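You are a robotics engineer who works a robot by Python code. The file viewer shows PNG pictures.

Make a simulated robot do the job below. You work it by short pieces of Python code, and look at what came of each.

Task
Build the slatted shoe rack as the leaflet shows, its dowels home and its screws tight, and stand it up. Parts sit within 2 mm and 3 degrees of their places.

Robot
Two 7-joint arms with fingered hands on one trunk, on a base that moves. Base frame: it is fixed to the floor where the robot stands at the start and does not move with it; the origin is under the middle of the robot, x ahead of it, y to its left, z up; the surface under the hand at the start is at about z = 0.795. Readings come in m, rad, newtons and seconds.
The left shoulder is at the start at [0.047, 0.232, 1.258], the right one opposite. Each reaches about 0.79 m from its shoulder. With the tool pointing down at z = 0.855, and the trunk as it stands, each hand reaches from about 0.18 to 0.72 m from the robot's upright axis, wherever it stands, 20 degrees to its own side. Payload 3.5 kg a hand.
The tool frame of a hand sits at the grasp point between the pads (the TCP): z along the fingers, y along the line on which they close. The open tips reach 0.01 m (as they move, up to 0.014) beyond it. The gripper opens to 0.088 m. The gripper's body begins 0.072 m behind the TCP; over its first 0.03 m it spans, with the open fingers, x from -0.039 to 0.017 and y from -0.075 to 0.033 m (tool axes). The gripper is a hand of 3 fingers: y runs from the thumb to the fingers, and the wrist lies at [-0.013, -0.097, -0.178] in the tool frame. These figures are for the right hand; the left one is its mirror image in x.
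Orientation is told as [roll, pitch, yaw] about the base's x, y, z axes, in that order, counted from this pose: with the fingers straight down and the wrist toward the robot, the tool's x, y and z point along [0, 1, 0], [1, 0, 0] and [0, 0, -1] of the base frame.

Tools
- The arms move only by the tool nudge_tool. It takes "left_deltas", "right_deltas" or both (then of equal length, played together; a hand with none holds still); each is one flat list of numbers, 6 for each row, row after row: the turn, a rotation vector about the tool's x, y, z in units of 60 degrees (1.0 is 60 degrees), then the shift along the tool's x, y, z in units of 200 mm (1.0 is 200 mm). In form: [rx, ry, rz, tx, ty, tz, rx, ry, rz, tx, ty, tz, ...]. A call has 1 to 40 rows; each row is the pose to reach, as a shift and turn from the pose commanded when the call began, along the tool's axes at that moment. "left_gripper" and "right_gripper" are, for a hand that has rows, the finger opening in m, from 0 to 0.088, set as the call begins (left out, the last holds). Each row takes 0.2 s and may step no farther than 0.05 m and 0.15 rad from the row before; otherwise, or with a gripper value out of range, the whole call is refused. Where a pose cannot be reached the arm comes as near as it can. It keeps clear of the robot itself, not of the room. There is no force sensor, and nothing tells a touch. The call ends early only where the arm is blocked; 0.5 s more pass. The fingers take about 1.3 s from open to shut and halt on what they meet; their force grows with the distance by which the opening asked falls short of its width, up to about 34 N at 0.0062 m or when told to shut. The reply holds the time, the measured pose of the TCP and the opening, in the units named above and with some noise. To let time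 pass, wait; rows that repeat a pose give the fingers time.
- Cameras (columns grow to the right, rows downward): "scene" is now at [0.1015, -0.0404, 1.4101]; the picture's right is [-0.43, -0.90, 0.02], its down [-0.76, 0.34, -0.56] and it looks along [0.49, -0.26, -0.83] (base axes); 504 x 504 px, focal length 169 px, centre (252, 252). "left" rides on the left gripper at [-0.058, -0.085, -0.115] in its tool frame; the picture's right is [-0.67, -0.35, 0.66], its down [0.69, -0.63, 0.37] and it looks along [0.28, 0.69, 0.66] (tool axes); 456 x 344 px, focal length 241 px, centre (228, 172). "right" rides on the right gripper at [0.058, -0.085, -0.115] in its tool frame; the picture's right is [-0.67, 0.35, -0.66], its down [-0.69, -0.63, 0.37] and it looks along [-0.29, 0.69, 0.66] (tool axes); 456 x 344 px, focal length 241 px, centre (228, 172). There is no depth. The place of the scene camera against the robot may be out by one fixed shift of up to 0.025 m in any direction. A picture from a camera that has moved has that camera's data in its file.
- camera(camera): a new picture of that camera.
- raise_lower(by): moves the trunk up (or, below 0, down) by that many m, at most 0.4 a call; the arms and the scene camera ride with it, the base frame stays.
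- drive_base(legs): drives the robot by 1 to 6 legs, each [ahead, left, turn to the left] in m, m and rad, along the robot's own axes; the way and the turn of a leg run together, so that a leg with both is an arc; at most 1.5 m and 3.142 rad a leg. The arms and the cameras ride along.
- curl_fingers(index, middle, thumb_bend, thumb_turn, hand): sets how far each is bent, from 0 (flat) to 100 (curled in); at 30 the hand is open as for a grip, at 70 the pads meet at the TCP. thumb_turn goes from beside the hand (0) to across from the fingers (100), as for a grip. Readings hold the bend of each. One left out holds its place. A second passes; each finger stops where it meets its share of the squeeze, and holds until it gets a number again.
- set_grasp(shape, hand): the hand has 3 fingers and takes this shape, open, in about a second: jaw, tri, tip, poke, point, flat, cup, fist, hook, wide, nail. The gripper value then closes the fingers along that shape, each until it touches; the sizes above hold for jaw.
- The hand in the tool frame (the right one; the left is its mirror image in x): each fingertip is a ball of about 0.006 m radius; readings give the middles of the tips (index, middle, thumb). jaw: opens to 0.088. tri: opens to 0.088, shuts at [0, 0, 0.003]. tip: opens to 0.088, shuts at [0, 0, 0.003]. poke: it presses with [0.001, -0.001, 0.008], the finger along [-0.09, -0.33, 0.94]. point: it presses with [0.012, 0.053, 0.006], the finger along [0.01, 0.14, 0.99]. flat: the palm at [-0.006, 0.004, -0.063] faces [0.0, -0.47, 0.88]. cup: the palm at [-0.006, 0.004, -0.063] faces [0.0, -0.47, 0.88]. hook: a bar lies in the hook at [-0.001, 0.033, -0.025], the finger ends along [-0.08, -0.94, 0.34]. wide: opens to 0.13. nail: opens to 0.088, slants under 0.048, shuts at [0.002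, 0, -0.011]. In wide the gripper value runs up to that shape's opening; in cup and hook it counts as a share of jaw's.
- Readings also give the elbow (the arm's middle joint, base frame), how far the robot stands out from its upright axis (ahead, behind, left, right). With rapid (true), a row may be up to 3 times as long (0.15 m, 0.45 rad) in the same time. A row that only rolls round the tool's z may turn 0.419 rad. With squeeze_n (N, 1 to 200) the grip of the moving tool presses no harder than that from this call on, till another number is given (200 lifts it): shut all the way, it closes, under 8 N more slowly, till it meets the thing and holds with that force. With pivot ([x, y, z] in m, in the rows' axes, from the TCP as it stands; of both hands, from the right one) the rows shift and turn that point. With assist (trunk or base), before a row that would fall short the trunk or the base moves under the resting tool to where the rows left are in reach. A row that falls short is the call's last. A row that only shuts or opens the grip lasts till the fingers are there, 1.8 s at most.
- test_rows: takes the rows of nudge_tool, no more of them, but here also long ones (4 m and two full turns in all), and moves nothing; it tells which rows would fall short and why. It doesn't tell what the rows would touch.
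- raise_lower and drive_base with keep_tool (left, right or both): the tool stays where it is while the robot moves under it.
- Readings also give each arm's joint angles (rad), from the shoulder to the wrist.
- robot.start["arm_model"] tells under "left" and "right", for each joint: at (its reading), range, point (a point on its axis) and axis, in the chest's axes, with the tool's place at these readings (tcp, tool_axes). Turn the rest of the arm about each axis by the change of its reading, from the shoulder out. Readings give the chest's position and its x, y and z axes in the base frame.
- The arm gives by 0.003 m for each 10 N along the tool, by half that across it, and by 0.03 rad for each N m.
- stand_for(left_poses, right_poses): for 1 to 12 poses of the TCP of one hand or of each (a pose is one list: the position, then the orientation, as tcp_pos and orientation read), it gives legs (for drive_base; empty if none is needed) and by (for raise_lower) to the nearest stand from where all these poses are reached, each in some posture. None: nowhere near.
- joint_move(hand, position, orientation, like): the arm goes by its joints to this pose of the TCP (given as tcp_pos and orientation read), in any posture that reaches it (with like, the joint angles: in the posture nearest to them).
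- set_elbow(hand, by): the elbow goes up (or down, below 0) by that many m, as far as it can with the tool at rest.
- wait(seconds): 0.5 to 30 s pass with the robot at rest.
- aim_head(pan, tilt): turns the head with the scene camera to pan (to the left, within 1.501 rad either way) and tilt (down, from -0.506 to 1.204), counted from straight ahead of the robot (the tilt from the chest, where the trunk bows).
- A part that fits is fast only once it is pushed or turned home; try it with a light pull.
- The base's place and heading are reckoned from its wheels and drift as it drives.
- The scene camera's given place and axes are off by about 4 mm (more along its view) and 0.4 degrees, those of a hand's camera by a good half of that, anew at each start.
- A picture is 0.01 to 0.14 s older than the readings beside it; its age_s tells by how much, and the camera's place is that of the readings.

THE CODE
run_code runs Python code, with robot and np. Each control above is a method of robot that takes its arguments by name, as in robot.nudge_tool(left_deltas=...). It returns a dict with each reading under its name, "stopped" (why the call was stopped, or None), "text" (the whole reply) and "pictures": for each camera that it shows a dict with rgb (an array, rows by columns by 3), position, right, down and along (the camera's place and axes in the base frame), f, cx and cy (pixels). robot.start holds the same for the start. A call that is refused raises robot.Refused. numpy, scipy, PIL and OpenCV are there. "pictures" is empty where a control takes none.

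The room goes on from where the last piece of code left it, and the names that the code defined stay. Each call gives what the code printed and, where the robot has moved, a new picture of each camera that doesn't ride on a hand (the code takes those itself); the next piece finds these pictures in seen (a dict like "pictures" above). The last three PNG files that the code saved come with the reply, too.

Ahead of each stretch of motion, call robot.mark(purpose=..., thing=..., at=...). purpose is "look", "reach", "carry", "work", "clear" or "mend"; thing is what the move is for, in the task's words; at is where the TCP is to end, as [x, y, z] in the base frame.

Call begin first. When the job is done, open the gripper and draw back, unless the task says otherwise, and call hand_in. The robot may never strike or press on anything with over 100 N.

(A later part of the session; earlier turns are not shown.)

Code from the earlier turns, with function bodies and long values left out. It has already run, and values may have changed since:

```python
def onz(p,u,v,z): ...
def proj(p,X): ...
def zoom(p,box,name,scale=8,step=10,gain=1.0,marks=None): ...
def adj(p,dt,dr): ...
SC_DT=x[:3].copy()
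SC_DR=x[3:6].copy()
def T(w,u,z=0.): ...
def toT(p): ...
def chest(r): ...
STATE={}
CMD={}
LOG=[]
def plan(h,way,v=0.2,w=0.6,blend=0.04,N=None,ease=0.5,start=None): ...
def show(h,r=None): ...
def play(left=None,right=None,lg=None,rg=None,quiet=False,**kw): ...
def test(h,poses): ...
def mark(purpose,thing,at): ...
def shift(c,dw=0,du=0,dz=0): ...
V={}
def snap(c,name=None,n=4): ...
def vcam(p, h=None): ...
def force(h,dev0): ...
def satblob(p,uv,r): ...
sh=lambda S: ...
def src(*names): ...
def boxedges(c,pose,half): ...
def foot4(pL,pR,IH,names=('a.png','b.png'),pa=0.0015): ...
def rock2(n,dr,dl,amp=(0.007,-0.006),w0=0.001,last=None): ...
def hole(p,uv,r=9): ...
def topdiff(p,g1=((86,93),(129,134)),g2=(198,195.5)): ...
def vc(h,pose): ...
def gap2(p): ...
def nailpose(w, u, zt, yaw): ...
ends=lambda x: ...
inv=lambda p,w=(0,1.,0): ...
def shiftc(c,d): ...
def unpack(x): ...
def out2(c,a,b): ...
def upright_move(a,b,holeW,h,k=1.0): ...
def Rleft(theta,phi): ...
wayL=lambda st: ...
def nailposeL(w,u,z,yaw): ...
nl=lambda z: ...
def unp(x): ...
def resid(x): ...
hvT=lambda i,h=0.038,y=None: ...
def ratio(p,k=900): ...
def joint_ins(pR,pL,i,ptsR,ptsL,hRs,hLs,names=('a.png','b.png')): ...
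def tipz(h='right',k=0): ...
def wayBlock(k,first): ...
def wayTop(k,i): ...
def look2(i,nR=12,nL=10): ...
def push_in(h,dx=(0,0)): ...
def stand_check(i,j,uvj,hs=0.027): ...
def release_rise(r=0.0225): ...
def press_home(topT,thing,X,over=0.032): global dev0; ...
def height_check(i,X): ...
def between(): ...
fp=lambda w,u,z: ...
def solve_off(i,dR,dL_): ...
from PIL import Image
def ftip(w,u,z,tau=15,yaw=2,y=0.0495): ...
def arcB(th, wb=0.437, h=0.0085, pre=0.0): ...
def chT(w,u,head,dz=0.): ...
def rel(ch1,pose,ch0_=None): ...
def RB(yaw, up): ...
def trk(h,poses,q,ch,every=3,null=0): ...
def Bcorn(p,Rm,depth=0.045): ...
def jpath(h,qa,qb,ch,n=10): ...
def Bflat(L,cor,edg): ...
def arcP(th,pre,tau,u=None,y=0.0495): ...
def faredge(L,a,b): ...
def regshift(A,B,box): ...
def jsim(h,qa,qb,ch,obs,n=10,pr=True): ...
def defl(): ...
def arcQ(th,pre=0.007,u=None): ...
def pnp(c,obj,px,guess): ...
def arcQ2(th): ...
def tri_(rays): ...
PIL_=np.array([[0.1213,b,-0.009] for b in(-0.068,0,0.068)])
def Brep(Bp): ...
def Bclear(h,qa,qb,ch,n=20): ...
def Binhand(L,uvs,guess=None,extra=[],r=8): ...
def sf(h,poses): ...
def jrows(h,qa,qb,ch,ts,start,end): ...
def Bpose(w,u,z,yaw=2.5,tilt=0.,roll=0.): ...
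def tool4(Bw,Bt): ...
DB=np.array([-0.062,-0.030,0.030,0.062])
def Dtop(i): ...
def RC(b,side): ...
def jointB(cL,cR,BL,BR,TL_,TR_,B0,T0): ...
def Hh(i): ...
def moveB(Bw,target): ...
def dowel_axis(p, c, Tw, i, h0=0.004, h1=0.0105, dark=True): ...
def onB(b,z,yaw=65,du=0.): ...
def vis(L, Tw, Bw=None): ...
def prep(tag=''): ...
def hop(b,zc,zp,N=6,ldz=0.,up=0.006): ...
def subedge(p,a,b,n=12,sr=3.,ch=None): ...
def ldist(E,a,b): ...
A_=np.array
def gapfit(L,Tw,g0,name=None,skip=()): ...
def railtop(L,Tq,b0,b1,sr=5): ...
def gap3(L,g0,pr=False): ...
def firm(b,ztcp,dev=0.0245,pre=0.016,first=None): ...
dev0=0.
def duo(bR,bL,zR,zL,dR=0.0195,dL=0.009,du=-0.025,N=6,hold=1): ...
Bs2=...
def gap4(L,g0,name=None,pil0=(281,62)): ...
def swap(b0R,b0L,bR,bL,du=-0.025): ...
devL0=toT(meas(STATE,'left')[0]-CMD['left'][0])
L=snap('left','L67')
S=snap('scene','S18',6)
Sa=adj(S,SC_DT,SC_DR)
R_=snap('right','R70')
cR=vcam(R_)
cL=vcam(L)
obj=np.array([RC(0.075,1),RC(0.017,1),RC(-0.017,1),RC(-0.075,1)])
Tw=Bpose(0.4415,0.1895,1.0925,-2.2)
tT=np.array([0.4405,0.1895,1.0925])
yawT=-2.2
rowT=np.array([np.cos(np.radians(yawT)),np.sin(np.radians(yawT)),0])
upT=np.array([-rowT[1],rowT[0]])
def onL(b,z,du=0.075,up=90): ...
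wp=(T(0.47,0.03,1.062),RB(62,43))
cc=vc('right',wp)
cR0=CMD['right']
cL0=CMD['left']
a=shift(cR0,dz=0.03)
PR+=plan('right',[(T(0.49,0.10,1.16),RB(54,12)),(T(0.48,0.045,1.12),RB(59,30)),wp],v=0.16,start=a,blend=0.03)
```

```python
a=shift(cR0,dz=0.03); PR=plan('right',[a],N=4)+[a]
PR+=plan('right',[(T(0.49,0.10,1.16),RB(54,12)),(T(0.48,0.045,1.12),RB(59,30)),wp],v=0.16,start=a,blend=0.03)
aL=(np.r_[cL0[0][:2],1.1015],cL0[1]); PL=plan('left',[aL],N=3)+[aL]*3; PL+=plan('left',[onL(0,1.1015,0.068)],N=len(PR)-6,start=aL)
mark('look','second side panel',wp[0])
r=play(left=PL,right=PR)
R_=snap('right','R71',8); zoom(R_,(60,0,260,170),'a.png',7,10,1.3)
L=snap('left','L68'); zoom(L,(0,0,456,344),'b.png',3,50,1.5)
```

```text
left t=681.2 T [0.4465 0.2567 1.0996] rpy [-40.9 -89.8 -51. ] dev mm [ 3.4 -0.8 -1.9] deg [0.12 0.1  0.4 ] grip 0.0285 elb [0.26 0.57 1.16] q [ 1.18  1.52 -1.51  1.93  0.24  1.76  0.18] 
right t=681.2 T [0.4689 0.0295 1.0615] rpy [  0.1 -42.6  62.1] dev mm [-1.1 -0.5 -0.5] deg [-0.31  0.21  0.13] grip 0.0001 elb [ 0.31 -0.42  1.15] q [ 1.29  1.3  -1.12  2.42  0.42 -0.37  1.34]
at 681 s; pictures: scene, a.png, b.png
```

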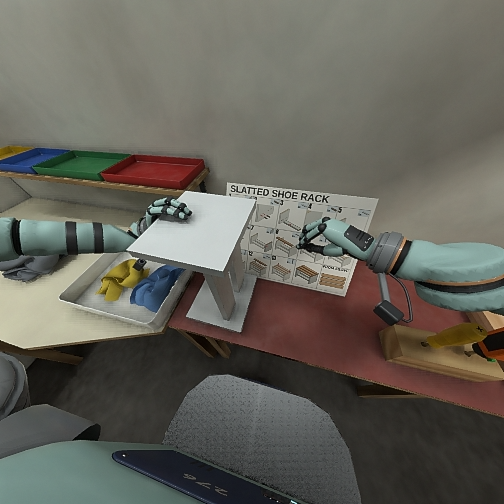

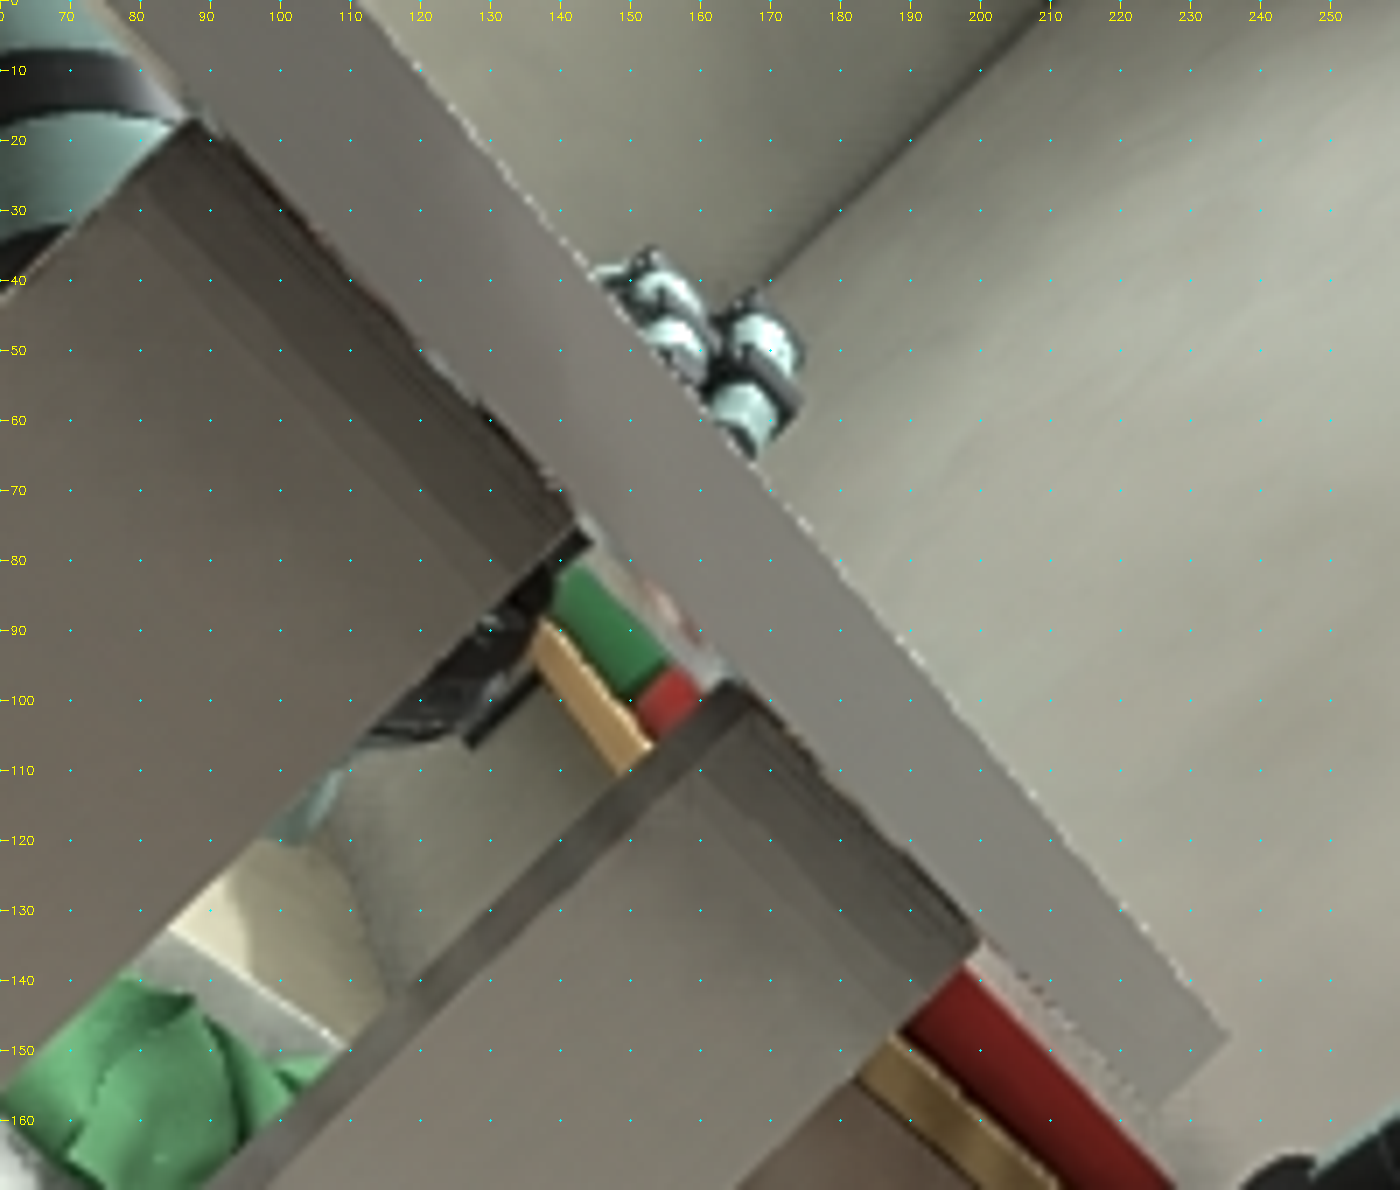

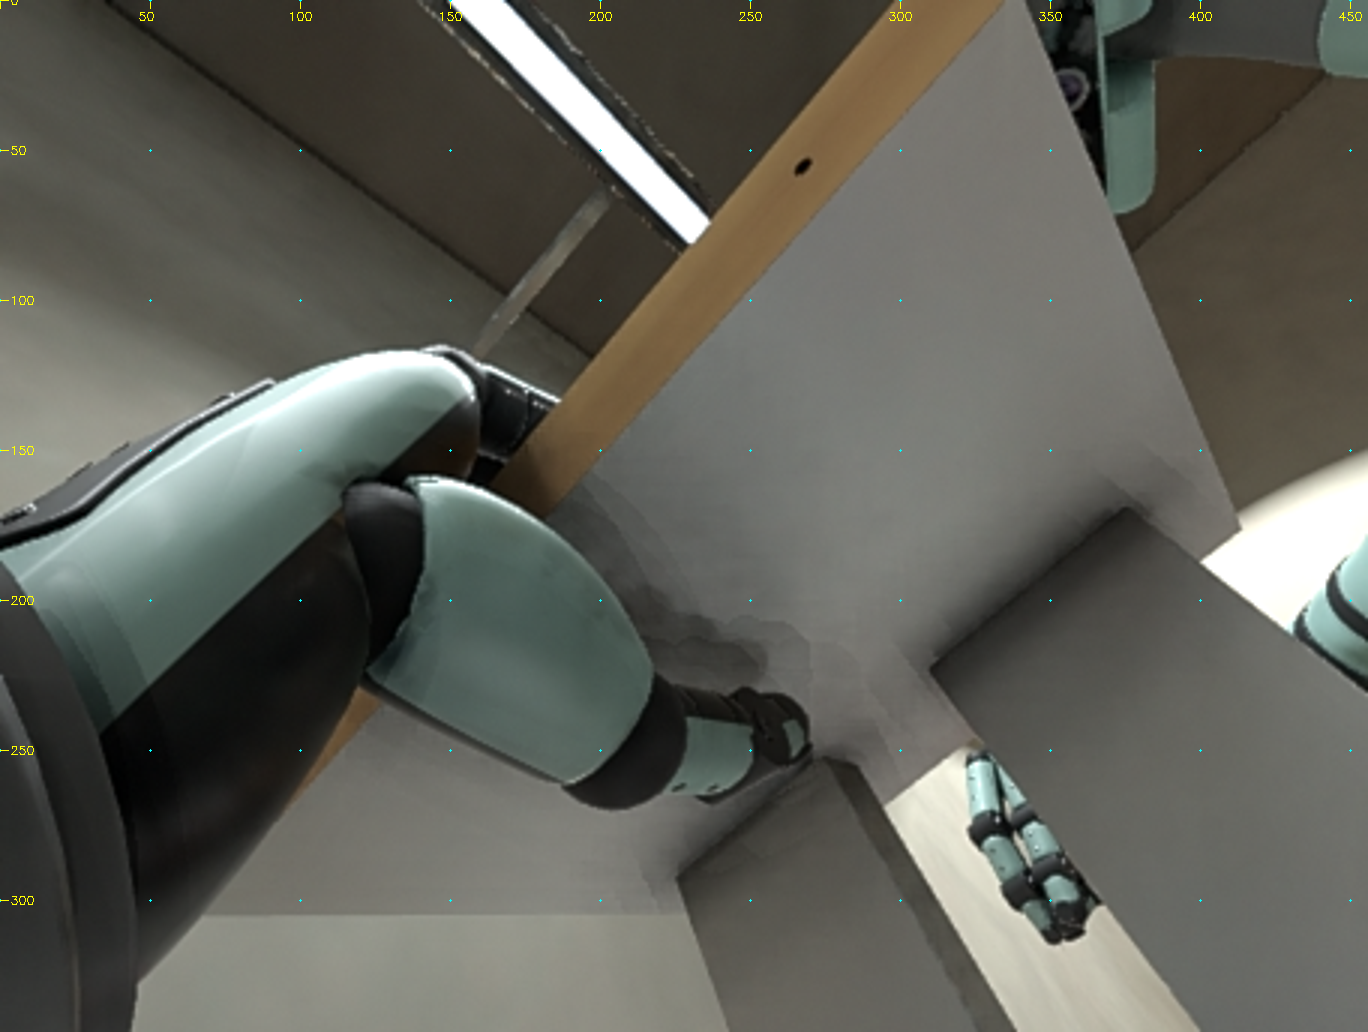

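```python
import inspect
pr=snap('right','R72',n=12); pl=snap('left','L72',n=8); ps=snap('scene','S72',n=6)
Image.fromarray(np.clip(pr['rgb'],0,255).astype(np.uint8)).resize((1368,1032),Image.BICUBIC).save('r.png')
Image.fromarray(np.clip(pl['rgb'],0,255).astype(np.uint8)).resize((1368,1032),Image.BICUBIC).save('l.png')
Image.fromarray(np.clip(ps['rgb'],0,255).astype(np.uint8)).resize((1260,1260),Image.BICUBIC).save('s.png')
print(toT(pr['position']),toT(pr['along']),toT(pr['right']))
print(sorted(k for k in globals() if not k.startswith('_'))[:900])
```

```text
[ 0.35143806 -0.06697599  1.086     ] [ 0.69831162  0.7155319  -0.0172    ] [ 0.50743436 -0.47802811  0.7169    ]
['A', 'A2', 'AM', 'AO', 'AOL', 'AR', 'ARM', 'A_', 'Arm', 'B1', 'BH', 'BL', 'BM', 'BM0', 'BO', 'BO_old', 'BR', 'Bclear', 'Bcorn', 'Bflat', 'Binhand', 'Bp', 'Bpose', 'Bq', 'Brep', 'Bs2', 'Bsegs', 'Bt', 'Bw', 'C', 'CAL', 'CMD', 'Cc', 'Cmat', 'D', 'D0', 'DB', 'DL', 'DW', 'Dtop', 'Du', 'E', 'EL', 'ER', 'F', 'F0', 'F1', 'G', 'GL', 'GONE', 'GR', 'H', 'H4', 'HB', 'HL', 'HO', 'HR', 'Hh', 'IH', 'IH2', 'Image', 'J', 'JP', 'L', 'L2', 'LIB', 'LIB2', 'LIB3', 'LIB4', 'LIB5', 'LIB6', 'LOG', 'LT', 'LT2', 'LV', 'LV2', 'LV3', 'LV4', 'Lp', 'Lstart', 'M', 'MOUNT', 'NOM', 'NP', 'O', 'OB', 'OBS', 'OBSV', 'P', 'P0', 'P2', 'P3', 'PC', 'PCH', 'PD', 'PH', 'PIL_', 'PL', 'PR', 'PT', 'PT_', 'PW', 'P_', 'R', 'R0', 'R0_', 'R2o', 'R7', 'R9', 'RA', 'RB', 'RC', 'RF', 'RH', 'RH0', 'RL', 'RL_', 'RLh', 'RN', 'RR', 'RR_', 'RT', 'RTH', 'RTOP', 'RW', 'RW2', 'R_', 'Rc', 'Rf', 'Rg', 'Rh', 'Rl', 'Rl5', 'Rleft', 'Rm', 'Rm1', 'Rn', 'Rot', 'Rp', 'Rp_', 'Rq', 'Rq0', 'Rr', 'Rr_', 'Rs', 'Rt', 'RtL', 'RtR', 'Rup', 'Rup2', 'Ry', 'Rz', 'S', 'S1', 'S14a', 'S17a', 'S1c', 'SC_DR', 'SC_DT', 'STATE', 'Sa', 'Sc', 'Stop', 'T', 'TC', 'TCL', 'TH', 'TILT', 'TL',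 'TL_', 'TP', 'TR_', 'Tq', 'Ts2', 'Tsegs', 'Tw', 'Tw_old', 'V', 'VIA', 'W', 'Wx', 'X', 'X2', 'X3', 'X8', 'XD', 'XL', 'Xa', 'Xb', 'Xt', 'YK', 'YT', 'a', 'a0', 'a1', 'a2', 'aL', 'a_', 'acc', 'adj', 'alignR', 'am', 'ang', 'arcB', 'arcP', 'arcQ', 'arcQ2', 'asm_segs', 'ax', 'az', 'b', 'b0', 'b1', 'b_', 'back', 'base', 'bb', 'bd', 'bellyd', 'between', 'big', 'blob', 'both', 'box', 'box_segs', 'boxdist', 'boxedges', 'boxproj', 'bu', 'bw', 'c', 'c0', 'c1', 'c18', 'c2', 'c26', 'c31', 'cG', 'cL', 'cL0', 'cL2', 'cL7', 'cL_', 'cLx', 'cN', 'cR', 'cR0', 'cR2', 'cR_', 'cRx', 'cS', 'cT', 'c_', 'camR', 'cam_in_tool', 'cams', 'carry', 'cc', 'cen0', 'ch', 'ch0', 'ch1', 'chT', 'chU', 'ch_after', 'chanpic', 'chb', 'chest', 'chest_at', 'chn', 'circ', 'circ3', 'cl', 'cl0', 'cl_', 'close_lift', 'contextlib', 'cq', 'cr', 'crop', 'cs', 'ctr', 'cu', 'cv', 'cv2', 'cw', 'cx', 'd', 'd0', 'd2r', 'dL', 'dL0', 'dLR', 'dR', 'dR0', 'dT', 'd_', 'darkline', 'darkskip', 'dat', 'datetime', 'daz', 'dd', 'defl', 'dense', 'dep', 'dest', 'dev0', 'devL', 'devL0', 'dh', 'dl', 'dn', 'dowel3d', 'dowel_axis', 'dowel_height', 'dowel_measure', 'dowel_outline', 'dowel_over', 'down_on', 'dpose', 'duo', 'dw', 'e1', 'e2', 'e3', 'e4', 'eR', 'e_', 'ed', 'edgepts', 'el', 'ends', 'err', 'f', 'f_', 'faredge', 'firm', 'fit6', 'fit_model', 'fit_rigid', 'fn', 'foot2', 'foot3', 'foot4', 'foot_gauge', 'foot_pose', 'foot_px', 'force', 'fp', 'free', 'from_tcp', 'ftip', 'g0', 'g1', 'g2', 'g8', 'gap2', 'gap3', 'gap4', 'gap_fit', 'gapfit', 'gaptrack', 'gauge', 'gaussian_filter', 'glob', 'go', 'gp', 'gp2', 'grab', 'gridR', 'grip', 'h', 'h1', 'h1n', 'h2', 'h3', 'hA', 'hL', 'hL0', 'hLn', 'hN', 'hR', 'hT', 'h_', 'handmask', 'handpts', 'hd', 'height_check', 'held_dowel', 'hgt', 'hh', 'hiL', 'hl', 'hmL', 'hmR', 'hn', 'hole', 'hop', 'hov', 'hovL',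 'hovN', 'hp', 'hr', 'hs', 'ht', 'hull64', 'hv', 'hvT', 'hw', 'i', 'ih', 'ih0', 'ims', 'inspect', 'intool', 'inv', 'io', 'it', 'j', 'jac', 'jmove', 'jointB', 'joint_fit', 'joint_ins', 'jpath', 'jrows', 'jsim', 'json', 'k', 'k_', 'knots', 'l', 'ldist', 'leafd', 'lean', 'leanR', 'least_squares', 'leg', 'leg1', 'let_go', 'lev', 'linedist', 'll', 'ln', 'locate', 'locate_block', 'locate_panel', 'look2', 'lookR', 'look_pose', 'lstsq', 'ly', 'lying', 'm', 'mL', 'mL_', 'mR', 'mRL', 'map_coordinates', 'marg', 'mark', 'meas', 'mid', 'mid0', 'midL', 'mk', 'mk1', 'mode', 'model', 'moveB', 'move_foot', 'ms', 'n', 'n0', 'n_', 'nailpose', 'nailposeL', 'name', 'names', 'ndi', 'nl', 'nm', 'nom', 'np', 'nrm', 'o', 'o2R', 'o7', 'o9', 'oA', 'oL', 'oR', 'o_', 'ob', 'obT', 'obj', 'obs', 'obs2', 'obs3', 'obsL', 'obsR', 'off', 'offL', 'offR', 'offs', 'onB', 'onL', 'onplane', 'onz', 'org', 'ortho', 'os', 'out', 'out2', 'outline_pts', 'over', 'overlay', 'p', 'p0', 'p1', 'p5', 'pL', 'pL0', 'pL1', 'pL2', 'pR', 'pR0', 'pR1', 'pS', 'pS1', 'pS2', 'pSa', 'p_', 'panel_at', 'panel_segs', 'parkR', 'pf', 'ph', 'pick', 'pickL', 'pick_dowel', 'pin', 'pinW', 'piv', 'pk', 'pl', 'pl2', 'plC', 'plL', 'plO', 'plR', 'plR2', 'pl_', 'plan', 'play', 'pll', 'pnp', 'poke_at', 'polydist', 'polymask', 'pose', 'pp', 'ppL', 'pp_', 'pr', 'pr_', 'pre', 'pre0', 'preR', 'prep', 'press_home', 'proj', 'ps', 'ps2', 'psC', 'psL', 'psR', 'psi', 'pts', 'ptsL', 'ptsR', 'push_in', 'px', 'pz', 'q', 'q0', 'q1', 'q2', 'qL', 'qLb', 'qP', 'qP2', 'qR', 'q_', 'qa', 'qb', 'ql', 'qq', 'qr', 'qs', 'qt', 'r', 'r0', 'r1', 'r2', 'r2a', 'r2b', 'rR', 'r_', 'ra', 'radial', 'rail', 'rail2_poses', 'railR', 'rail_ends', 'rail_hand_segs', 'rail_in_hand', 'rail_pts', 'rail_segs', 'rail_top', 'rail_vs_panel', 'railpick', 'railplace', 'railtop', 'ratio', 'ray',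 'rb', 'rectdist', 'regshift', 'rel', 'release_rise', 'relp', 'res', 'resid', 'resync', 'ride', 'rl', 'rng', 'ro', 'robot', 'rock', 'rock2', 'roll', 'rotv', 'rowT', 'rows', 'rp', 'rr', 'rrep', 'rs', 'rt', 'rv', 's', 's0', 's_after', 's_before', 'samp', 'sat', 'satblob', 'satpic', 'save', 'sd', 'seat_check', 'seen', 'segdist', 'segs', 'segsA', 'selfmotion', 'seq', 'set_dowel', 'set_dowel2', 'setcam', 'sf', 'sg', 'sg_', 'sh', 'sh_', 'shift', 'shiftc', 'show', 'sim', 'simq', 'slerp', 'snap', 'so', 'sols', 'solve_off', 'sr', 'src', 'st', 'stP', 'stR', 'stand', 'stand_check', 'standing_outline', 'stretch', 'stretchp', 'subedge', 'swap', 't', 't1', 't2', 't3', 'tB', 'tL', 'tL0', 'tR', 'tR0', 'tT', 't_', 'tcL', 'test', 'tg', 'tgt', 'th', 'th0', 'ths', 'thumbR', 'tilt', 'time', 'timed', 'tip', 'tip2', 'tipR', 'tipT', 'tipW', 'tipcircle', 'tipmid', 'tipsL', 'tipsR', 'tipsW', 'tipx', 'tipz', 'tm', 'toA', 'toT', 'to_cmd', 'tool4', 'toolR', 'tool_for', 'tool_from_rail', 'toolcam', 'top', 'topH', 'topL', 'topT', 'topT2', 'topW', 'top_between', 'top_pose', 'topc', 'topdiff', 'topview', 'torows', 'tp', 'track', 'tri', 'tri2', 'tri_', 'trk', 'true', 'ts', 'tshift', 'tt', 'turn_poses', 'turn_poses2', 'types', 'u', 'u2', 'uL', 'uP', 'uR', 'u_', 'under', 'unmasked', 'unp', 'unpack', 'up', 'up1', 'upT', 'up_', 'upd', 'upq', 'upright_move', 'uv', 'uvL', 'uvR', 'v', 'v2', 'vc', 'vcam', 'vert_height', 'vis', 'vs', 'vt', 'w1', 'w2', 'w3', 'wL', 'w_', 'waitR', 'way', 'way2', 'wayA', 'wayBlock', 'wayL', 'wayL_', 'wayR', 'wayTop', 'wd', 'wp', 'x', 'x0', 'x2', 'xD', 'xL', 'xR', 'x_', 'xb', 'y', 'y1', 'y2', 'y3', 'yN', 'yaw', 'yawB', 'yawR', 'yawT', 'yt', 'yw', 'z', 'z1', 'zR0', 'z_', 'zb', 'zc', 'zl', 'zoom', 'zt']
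at 681 s; pictures: r.png, l.png, s.png
```

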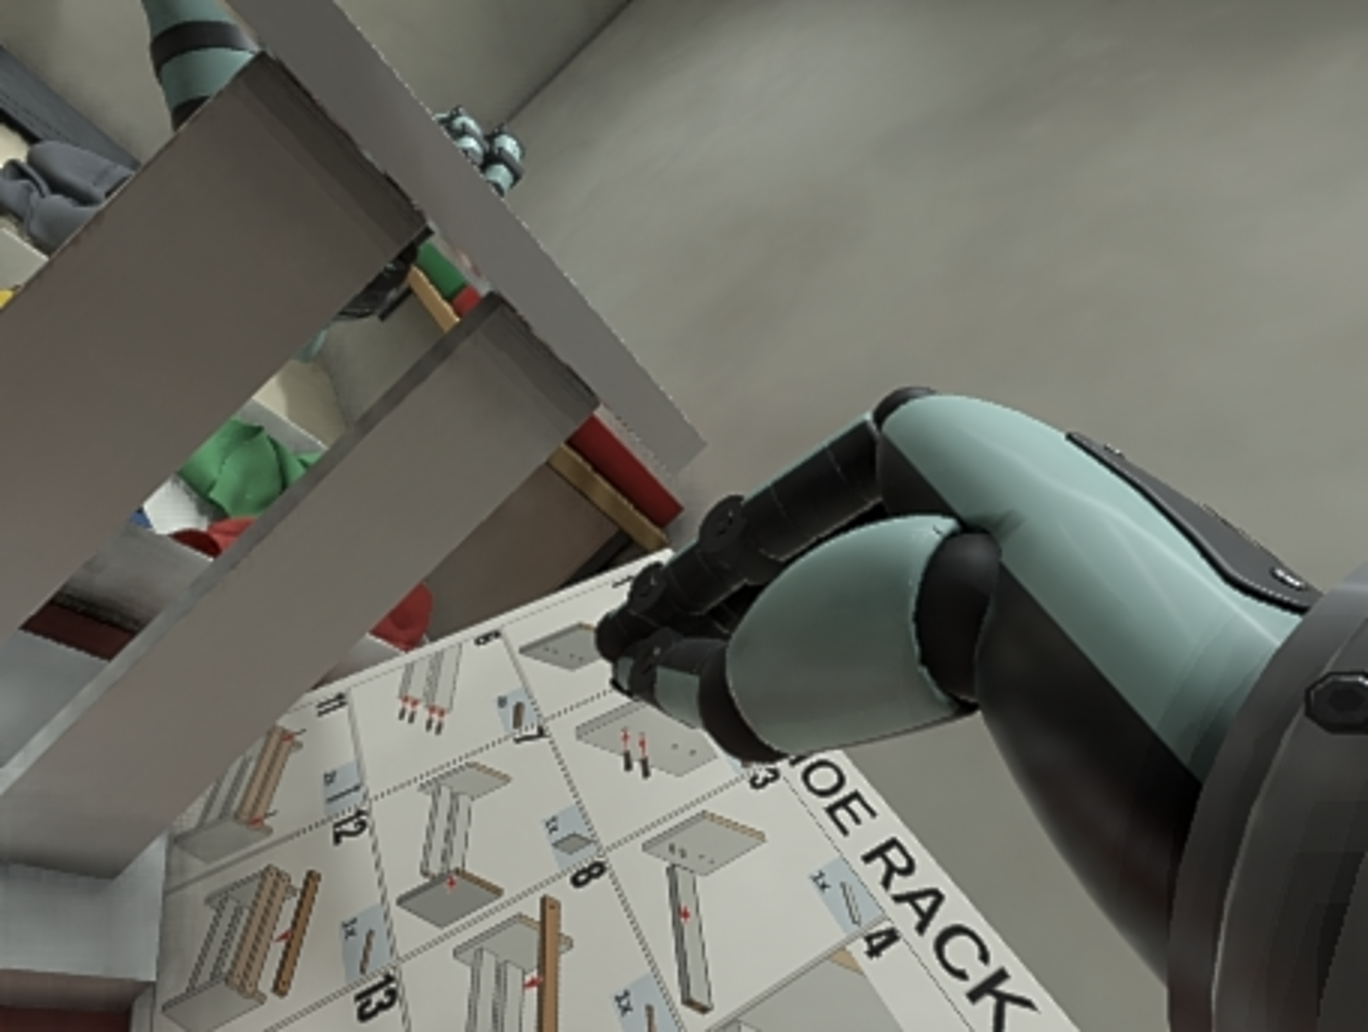

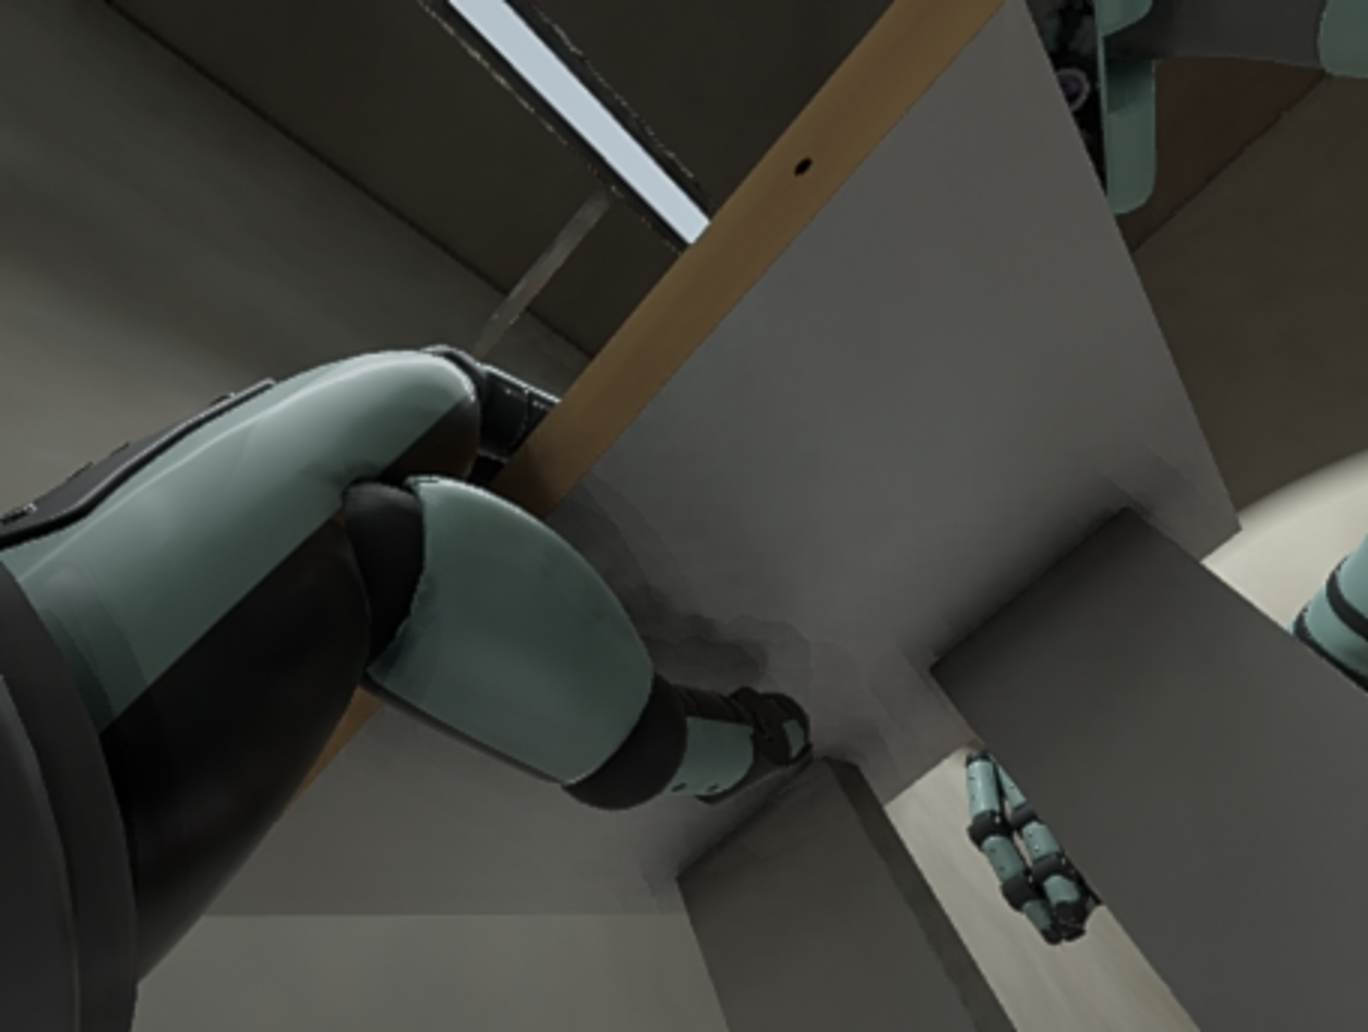

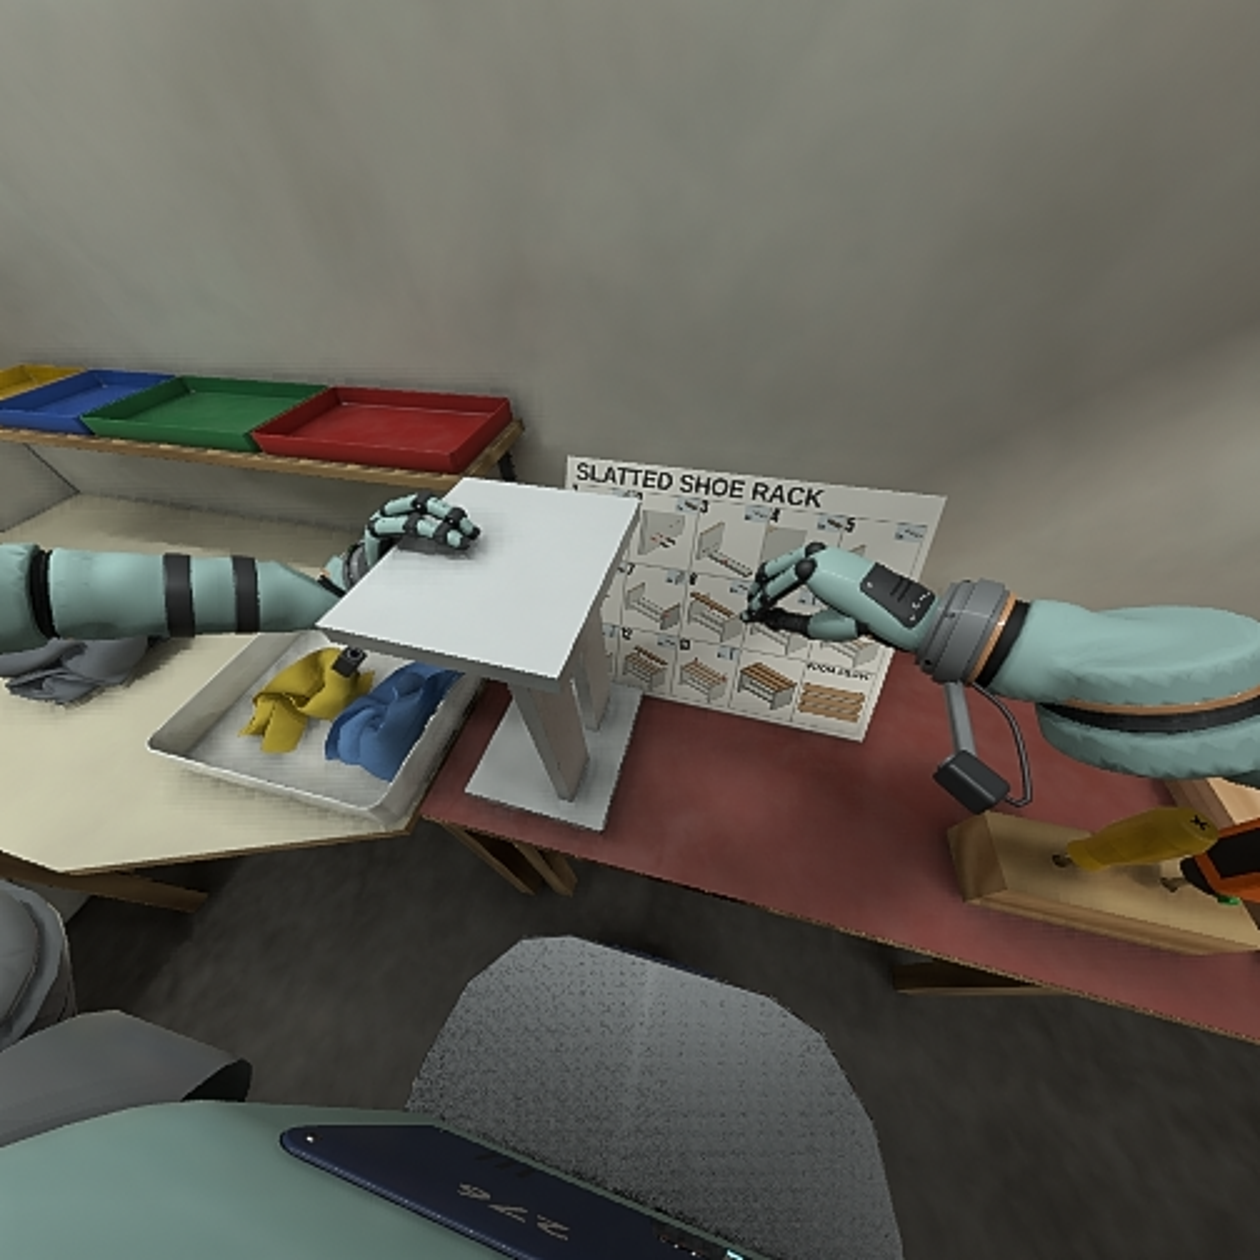

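```python
pr=snap('right','R72',n=24)
zoom(pr,(75,5,155,90),'a.png',scale=14,gain=2.0)
zoom(pr,(145,85,215,150),'b.png',scale=16,gain=2.0)
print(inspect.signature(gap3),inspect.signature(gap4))
print(DB, Tw[0], toT(Tw[0]))
```

```text
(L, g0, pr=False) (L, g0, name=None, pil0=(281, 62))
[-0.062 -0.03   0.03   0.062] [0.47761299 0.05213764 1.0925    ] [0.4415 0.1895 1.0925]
at 681 s; pictures: a.png, b.png
```

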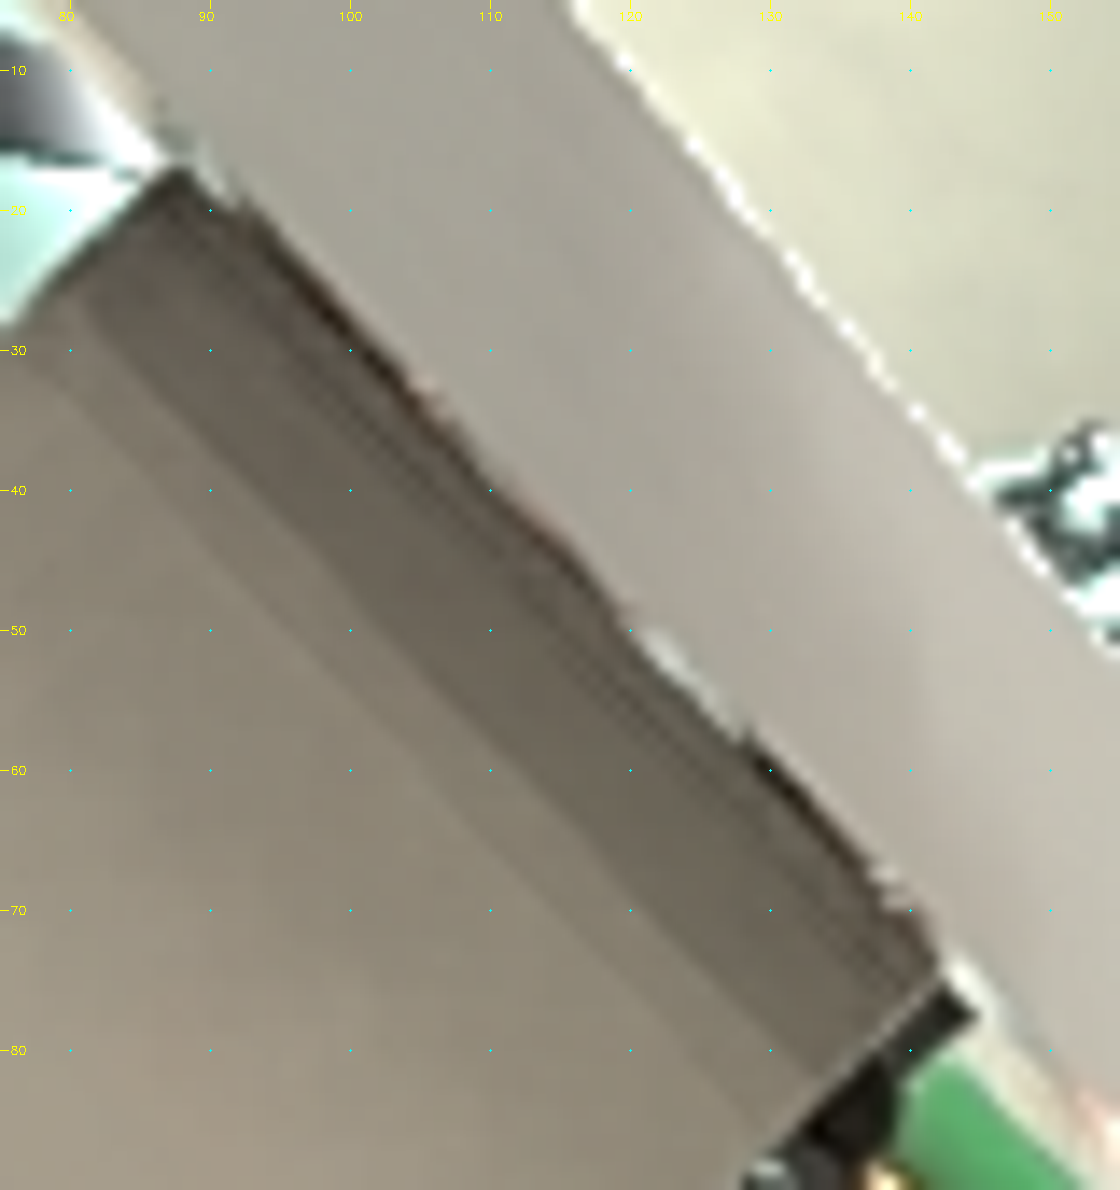

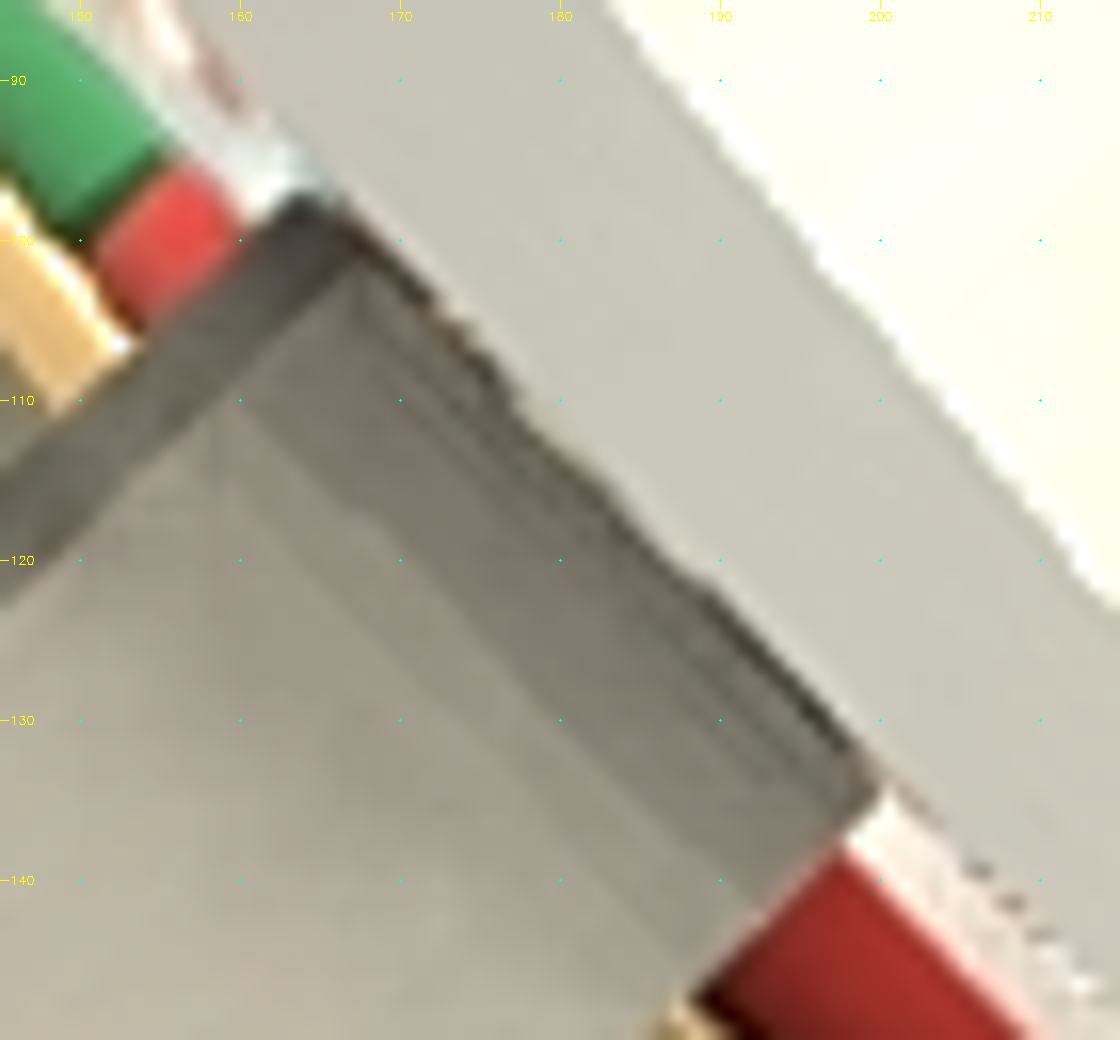

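```python
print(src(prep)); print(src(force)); print(type(LOG),len(LOG))
for e in LOG[-14:]:
    if isinstance(e,dict): print({k:(v if not hasattr(v,'shape') else v.round(4)) for k,v in e.items() if k in('time','stopped')}, list(e.keys())[:30] if e is LOG[-1] else '')
    else: print(str(e)[:300])
print(tT,rowT,upT,yawT)
show('left'); show('right')
```

```text
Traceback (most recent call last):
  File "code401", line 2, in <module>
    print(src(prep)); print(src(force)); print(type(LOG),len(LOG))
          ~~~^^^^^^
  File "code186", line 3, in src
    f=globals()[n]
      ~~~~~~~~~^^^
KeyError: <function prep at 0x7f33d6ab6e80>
at 681 s; pictures: none, as the robot has not moved
```

```python
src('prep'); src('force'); print(type(LOG),len(LOG))
for e in LOG[-3:]:
    print(str(e)[:600])
print(tT,rowT,upT,yawT)
show('left'); show('right')
```

```text
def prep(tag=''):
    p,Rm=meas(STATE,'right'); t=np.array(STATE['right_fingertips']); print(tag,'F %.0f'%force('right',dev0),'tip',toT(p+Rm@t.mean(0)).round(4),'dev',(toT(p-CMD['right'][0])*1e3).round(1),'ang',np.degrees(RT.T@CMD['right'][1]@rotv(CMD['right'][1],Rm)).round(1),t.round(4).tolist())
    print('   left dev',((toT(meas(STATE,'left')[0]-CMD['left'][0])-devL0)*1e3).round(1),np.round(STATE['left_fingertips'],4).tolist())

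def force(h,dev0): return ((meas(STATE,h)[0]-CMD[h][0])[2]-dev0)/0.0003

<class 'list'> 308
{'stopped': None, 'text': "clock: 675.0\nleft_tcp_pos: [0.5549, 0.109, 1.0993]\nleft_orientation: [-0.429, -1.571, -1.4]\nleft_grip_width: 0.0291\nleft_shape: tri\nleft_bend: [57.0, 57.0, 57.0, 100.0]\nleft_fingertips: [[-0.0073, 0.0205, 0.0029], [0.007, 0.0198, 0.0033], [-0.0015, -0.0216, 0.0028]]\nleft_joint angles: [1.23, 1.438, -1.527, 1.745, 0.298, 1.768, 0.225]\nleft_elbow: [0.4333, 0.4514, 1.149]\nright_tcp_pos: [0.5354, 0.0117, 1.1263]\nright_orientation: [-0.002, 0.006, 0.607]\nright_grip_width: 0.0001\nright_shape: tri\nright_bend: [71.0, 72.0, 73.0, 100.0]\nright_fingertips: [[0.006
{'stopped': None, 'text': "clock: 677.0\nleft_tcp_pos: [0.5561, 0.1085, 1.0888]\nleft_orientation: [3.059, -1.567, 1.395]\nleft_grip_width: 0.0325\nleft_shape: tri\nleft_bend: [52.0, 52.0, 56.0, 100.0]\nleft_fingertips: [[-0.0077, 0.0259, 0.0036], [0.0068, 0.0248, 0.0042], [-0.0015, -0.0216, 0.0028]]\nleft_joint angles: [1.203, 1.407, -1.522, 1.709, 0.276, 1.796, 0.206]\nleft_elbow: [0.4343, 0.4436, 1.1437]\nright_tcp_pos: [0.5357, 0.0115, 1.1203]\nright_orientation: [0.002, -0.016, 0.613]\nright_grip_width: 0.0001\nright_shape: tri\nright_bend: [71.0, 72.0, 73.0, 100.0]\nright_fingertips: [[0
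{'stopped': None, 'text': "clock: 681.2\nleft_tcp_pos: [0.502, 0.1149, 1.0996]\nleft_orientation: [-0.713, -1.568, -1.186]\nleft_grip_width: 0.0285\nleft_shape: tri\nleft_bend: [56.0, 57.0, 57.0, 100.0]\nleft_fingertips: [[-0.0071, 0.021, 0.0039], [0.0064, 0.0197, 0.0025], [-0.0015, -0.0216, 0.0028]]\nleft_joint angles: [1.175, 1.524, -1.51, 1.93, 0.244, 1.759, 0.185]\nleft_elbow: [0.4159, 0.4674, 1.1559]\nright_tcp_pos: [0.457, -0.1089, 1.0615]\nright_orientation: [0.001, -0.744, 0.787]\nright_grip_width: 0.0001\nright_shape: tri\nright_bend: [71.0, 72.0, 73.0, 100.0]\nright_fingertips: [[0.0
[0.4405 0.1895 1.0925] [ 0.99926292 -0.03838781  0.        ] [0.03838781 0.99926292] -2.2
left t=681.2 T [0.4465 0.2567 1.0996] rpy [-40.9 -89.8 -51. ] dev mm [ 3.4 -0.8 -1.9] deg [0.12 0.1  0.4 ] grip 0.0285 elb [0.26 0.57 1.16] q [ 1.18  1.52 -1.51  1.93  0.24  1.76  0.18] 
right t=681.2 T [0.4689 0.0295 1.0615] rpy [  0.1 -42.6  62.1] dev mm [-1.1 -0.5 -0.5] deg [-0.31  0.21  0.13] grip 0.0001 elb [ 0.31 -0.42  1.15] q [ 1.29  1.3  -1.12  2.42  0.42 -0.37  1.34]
at 681 s; pictures: none, as the robot has not moved
```

```python
for e in LOG[-22:]:
    L_=toT(e['left_tcp_pos']); R_=toT(e['right_tcp_pos'])
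    print(e['clock'],e['stopped'],'L',L_.round(4),e['left_grip_width'],'R',R_.round(4),np.round(e['right_fingertips'],4)[:,2])
print(dev0,devL0)
```

```text
632.6 None L [0.4268 0.2633 1.3092] 0.0112 R [ 0.3209 -0.112   0.8741] [0.0048 0.003  0.002 ]
635.4 None L [0.4181 0.255  1.1424] 0.0112 R [0.4599 0.0399 1.0298] [0.0048 0.003  0.002 ]
636.9 None L [0.4225 0.2563 1.1174] 0.0112 R [0.4603 0.0403 1.0303] [0.0048 0.003  0.002 ]
638.5 None L [0.4228 0.2556 1.1114] 0.0112 R [0.4609 0.0398 1.0319] [0.0048 0.003  0.002 ]
642.5 None L [0.4226 0.256  1.1114] 0.0112 R [0.4255 0.1885 1.1327] [0.0031 0.0027 0.001 ]
644.1 None L [0.4226 0.2553 1.1101] 0.0112 R [0.4258 0.1897 1.1262] [0.0032 0.0027 0.0006]
645.2 None L [0.4221 0.2552 1.1097] 0.0112 R [0.4258 0.1905 1.1256] [0.0032 0.0027 0.0006]
647.9 None L [0.4217 0.2553 1.1092] 0.0113 R [0.344  0.186  1.1234] [0.0032 0.0018 0.0012]
651.6 None L [0.4239 0.2569 1.108 ] 0.0108 R [0.5076 0.192  1.1208] [0.0032 0.0028 0.0016]
652.5 None L [0.424  0.2569 1.1079] 0.0107 R [0.5076 0.192  1.1206] [0.0032 0.0028 0.0016]
656.4 stopped in row 17 (right hand): the arm was blocked; the commanded pose is now the measured one L [0.4238 0.2564 1.1061] 0.0106 R [0.3441 0.1858 1.1217] [0.0028 0.0028 0.0017]
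659.8 None L [0.4235 0.2552 1.1065] 0.0108 R [0.5113 0.1943 1.1218] [0.0032 0.0028 0.0009]
660.6 stopped in row 1 (right hand): the arm was blocked; the commanded pose is now the measured one L [0.4243 0.2564 1.1038] 0.0111 R [0.5126 0.1939 1.1214] [0.0032 0.0028 0.0009]
662.3 stopped in row 6 (right hand): the arm was blocked; the commanded pose is now the measured one L [0.4243 0.2563 1.1037] 0.0112 R [0.5135 0.1956 1.1212] [0.0032 0.0028 0.0009]
665.0 None L [0.4995 0.2669 1.0983] 0.0279 R [0.509  0.1668 1.1243] [0.0032 0.0028 0.0009]
667.1 None L [0.4972 0.2662 1.0919] 0.032 R [0.5065 0.1679 1.1214] [0.0033 0.0028 0.0009]
669.6 None L [0.3516 0.2595 1.0982] 0.0291 R [0.3425 0.1612 1.1255] [0.0032 0.0028 0.0009]
671.6 None L [0.3471 0.2599 1.0895] 0.0322 R [0.3409 0.1614 1.1203] [0.0019 0.0023 0.0009]
672.5 None L [0.3468 0.2594 1.09  ] 0.0318 R [0.3406 0.1615 1.1201] [0.0019 0.0023 0.0009]
675.0 None L [0.4988 0.2665 1.0993] 0.0291 R [0.5086 0.1677 1.1263] [0.003  0.0018 0.0009]
677.0 None L [0.5001 0.2663 1.0888] 0.0325 R [0.5089 0.1676 1.1203] [0.0029 0.0018 0.0009]
681.2 None L [0.4465 0.2567 1.0996] 0.0285 R [0.4689 0.0295 1.0615] [0.0022 0.0018 0.0009]
0.0 [ 0.00036413 -0.00070935 -0.0012    ]
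at 681 s; pictures: none, as the robot has not moved
```

```python
wayR=[(T(0.445,0.045,1.12),RB(59,30)),(T(0.385,0.11,1.152),RB(54,10)),onB(-0.080,1.135,52,-0.025),onB(-0.080,1.1245,52,-0.025)]
PR=plan('right',wayR,v=0.16,blend=0.02)
PL=plan('left',[onL(-0.070,1.1010)],N=len(PR))
print(len(PR))
r=test(left=PL,right=PR) if 'left' in inspect.signature(test).parameters else None
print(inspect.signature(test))
```

```text
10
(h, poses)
at 681 s; pictures: none, as the robot has not moved
```

```python
print(test('right',PR)); print(test('left',PL))
```

```text
every row is in reach
right fingertips at the last pose, as now bent (base frame): [[0.391, 0.061, 1.121], [0.398, 0.049, 1.122], [0.392, 0.054, 1.123]]
{'stopped': None, 'text': 'every row is in reach\nright fingertips at the last pose, as now bent (base frame): [[0.391, 0.061, 1.121], [0.398, 0.049, 1.122], [0.392, 0.054, 1.123]]', 'every row is in reach': '', 'right fingertips at the last pose, as now bent (base frame)': [[0.391, 0.061, 1.121], [0.398, 0.049, 1.122], [0.392, 0.054, 1.123]], 'pictures': {}}
every row is in reach
left fingertips at the last pose, as now bent (base frame): [[0.429, 0.144, 1.121], [0.443, 0.14, 1.12], [0.435, 0.143, 1.078]]
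{'stopped': None, 'text': 'every row is in reach\nleft fingertips at the last pose, as now bent (base frame): [[0.429, 0.144, 1.121], [0.443, 0.14, 1.12], [0.435, 0.143, 1.078]]', 'every row is in reach': '', 'left fingertips at the last pose, as now bent (base frame)': [[0.429, 0.144, 1.121], [0.443, 0.14, 1.12], [0.435, 0.143, 1.078]], 'pictures': {}}
at 681 s; pictures: scene
```

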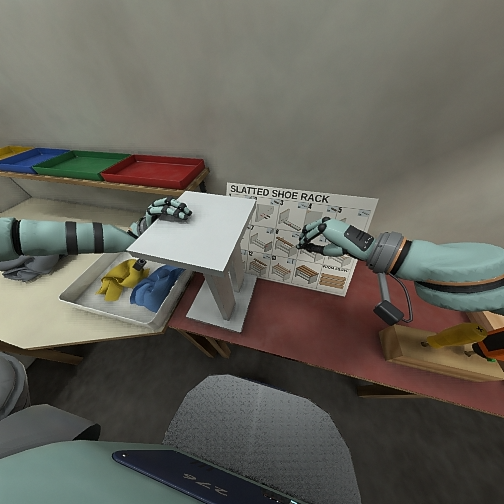

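```python
PL=plan('left',[onL(-0.070,1.1022)],N=len(PR))
mark('reach','second side panel, over its near dowels',PR[-1][0])
play(left=PL,right=PR)
mark('work','second side panel, pressed home on its dowels',onB(-0.080,1.1195,52,-0.025)[0])
duo(-0.080,-0.070,1.1200,1.0950,hold=2)
```

```text
left t=683.7 T [0.376  0.2667 1.1007] rpy [-67.6 -89.9 -24.5] dev mm [ 2.5 -0.5 -1.5] deg [0.04 0.09 0.11] grip 0.0285 elb [0.21 0.58 1.18] q [ 1.13  1.71 -1.58  2.17  0.18  1.8   0.06] 
right t=683.7 T [0.3604 0.1679 1.1229] rpy [-0.2  0.1 52.2] dev mm [-0.2  0.3 -1.6] deg [-0.19 -0.15  0.18] grip 0.0001 elb [ 0.34 -0.2   1.38] q [ 2.49  0.7  -1.5   2.1   1.96 -1.02  1.44] 
clock: 685.7
left_tcp_pos: [0.4366, 0.1462, 1.0907]
left_orientation: [3.042, -1.559, 1.34]
left_grip_width: 0.0311
left_shape: tri
left_bend: [54.0, 54.0, 56.0, 100.0]
left_fingertips: [[-0.0085, 0.0227, 0.0043], [0.0074, 0.0224, 0.0038], [-0.0015, -0.0216, 0.0028]]
left_joint angles: [1.101, 1.679, -1.574, 2.143, 0.155, 1.824, 0.031]
left_elbow: [0.3783, 0.4918, 1.1712]
right_tcp_pos: [0.3957, 0.0564, 1.1188]
right_orientation: [0.008, -0.011, 0.611]
right_grip_width: 0.0001
right_shape: tri
right_bend: [71.0, 72.0, 73.0, 100.0]
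right_fingertips: [[0.007, -0.0002, 0.0027], [-0.0069, -0.0002, 0.0018], [-0.0001, -0.0022, 0.0009]]
right_joint angles: [2.477, 0.696, -1.508, 2.101, 1.923, -1.005, 1.454]
right_elbow: [0.267, -0.2831, 1.3749]
left joints allow a turn about the tool's z of: [3.665, -1.222]
right joints allow a turn about the tool's z of: [0.524, -1.745]
trunk travel left (down, up): [-0.213, 0.241]
robot x, y, heading: [0.0665, 0.0402, -0.306]
stands out: [0.389, 0.265, 0.601, 0.311]
chest position: [0.0879, 0.0352, 1.1352]
chest axes: [[0.9419, -0.2975, -0.1561], [0.301, 0.9536, -0.001], [0.1491, -0.0461, 0.9877]]
head pan, tilt: [0.25, 0.698]
stopped in row 9 (right hand): the arm was blocked; the commanded pose is now the measured one
stop stopped in row 9 (right hand): the arm was blocked; the commanded pose is now the measured one
 F 0 tip [0.3614 0.169  1.117 ] dev [0. 0. 0.] ang [0. 0. 0.] [[0.007, -0.0002, 0.0027], [-0.0069, -0.0002, 0.0018], [-0.0001, -0.0022, 0.0009]]
   left dev [-0.4  0.7  1.2] [[-0.0085, 0.0227, 0.0043], [0.0074, 0.0224, 0.0038], [-0.0015, -0.0216, 0.0028]]
at 686 s; pictures: scene
```

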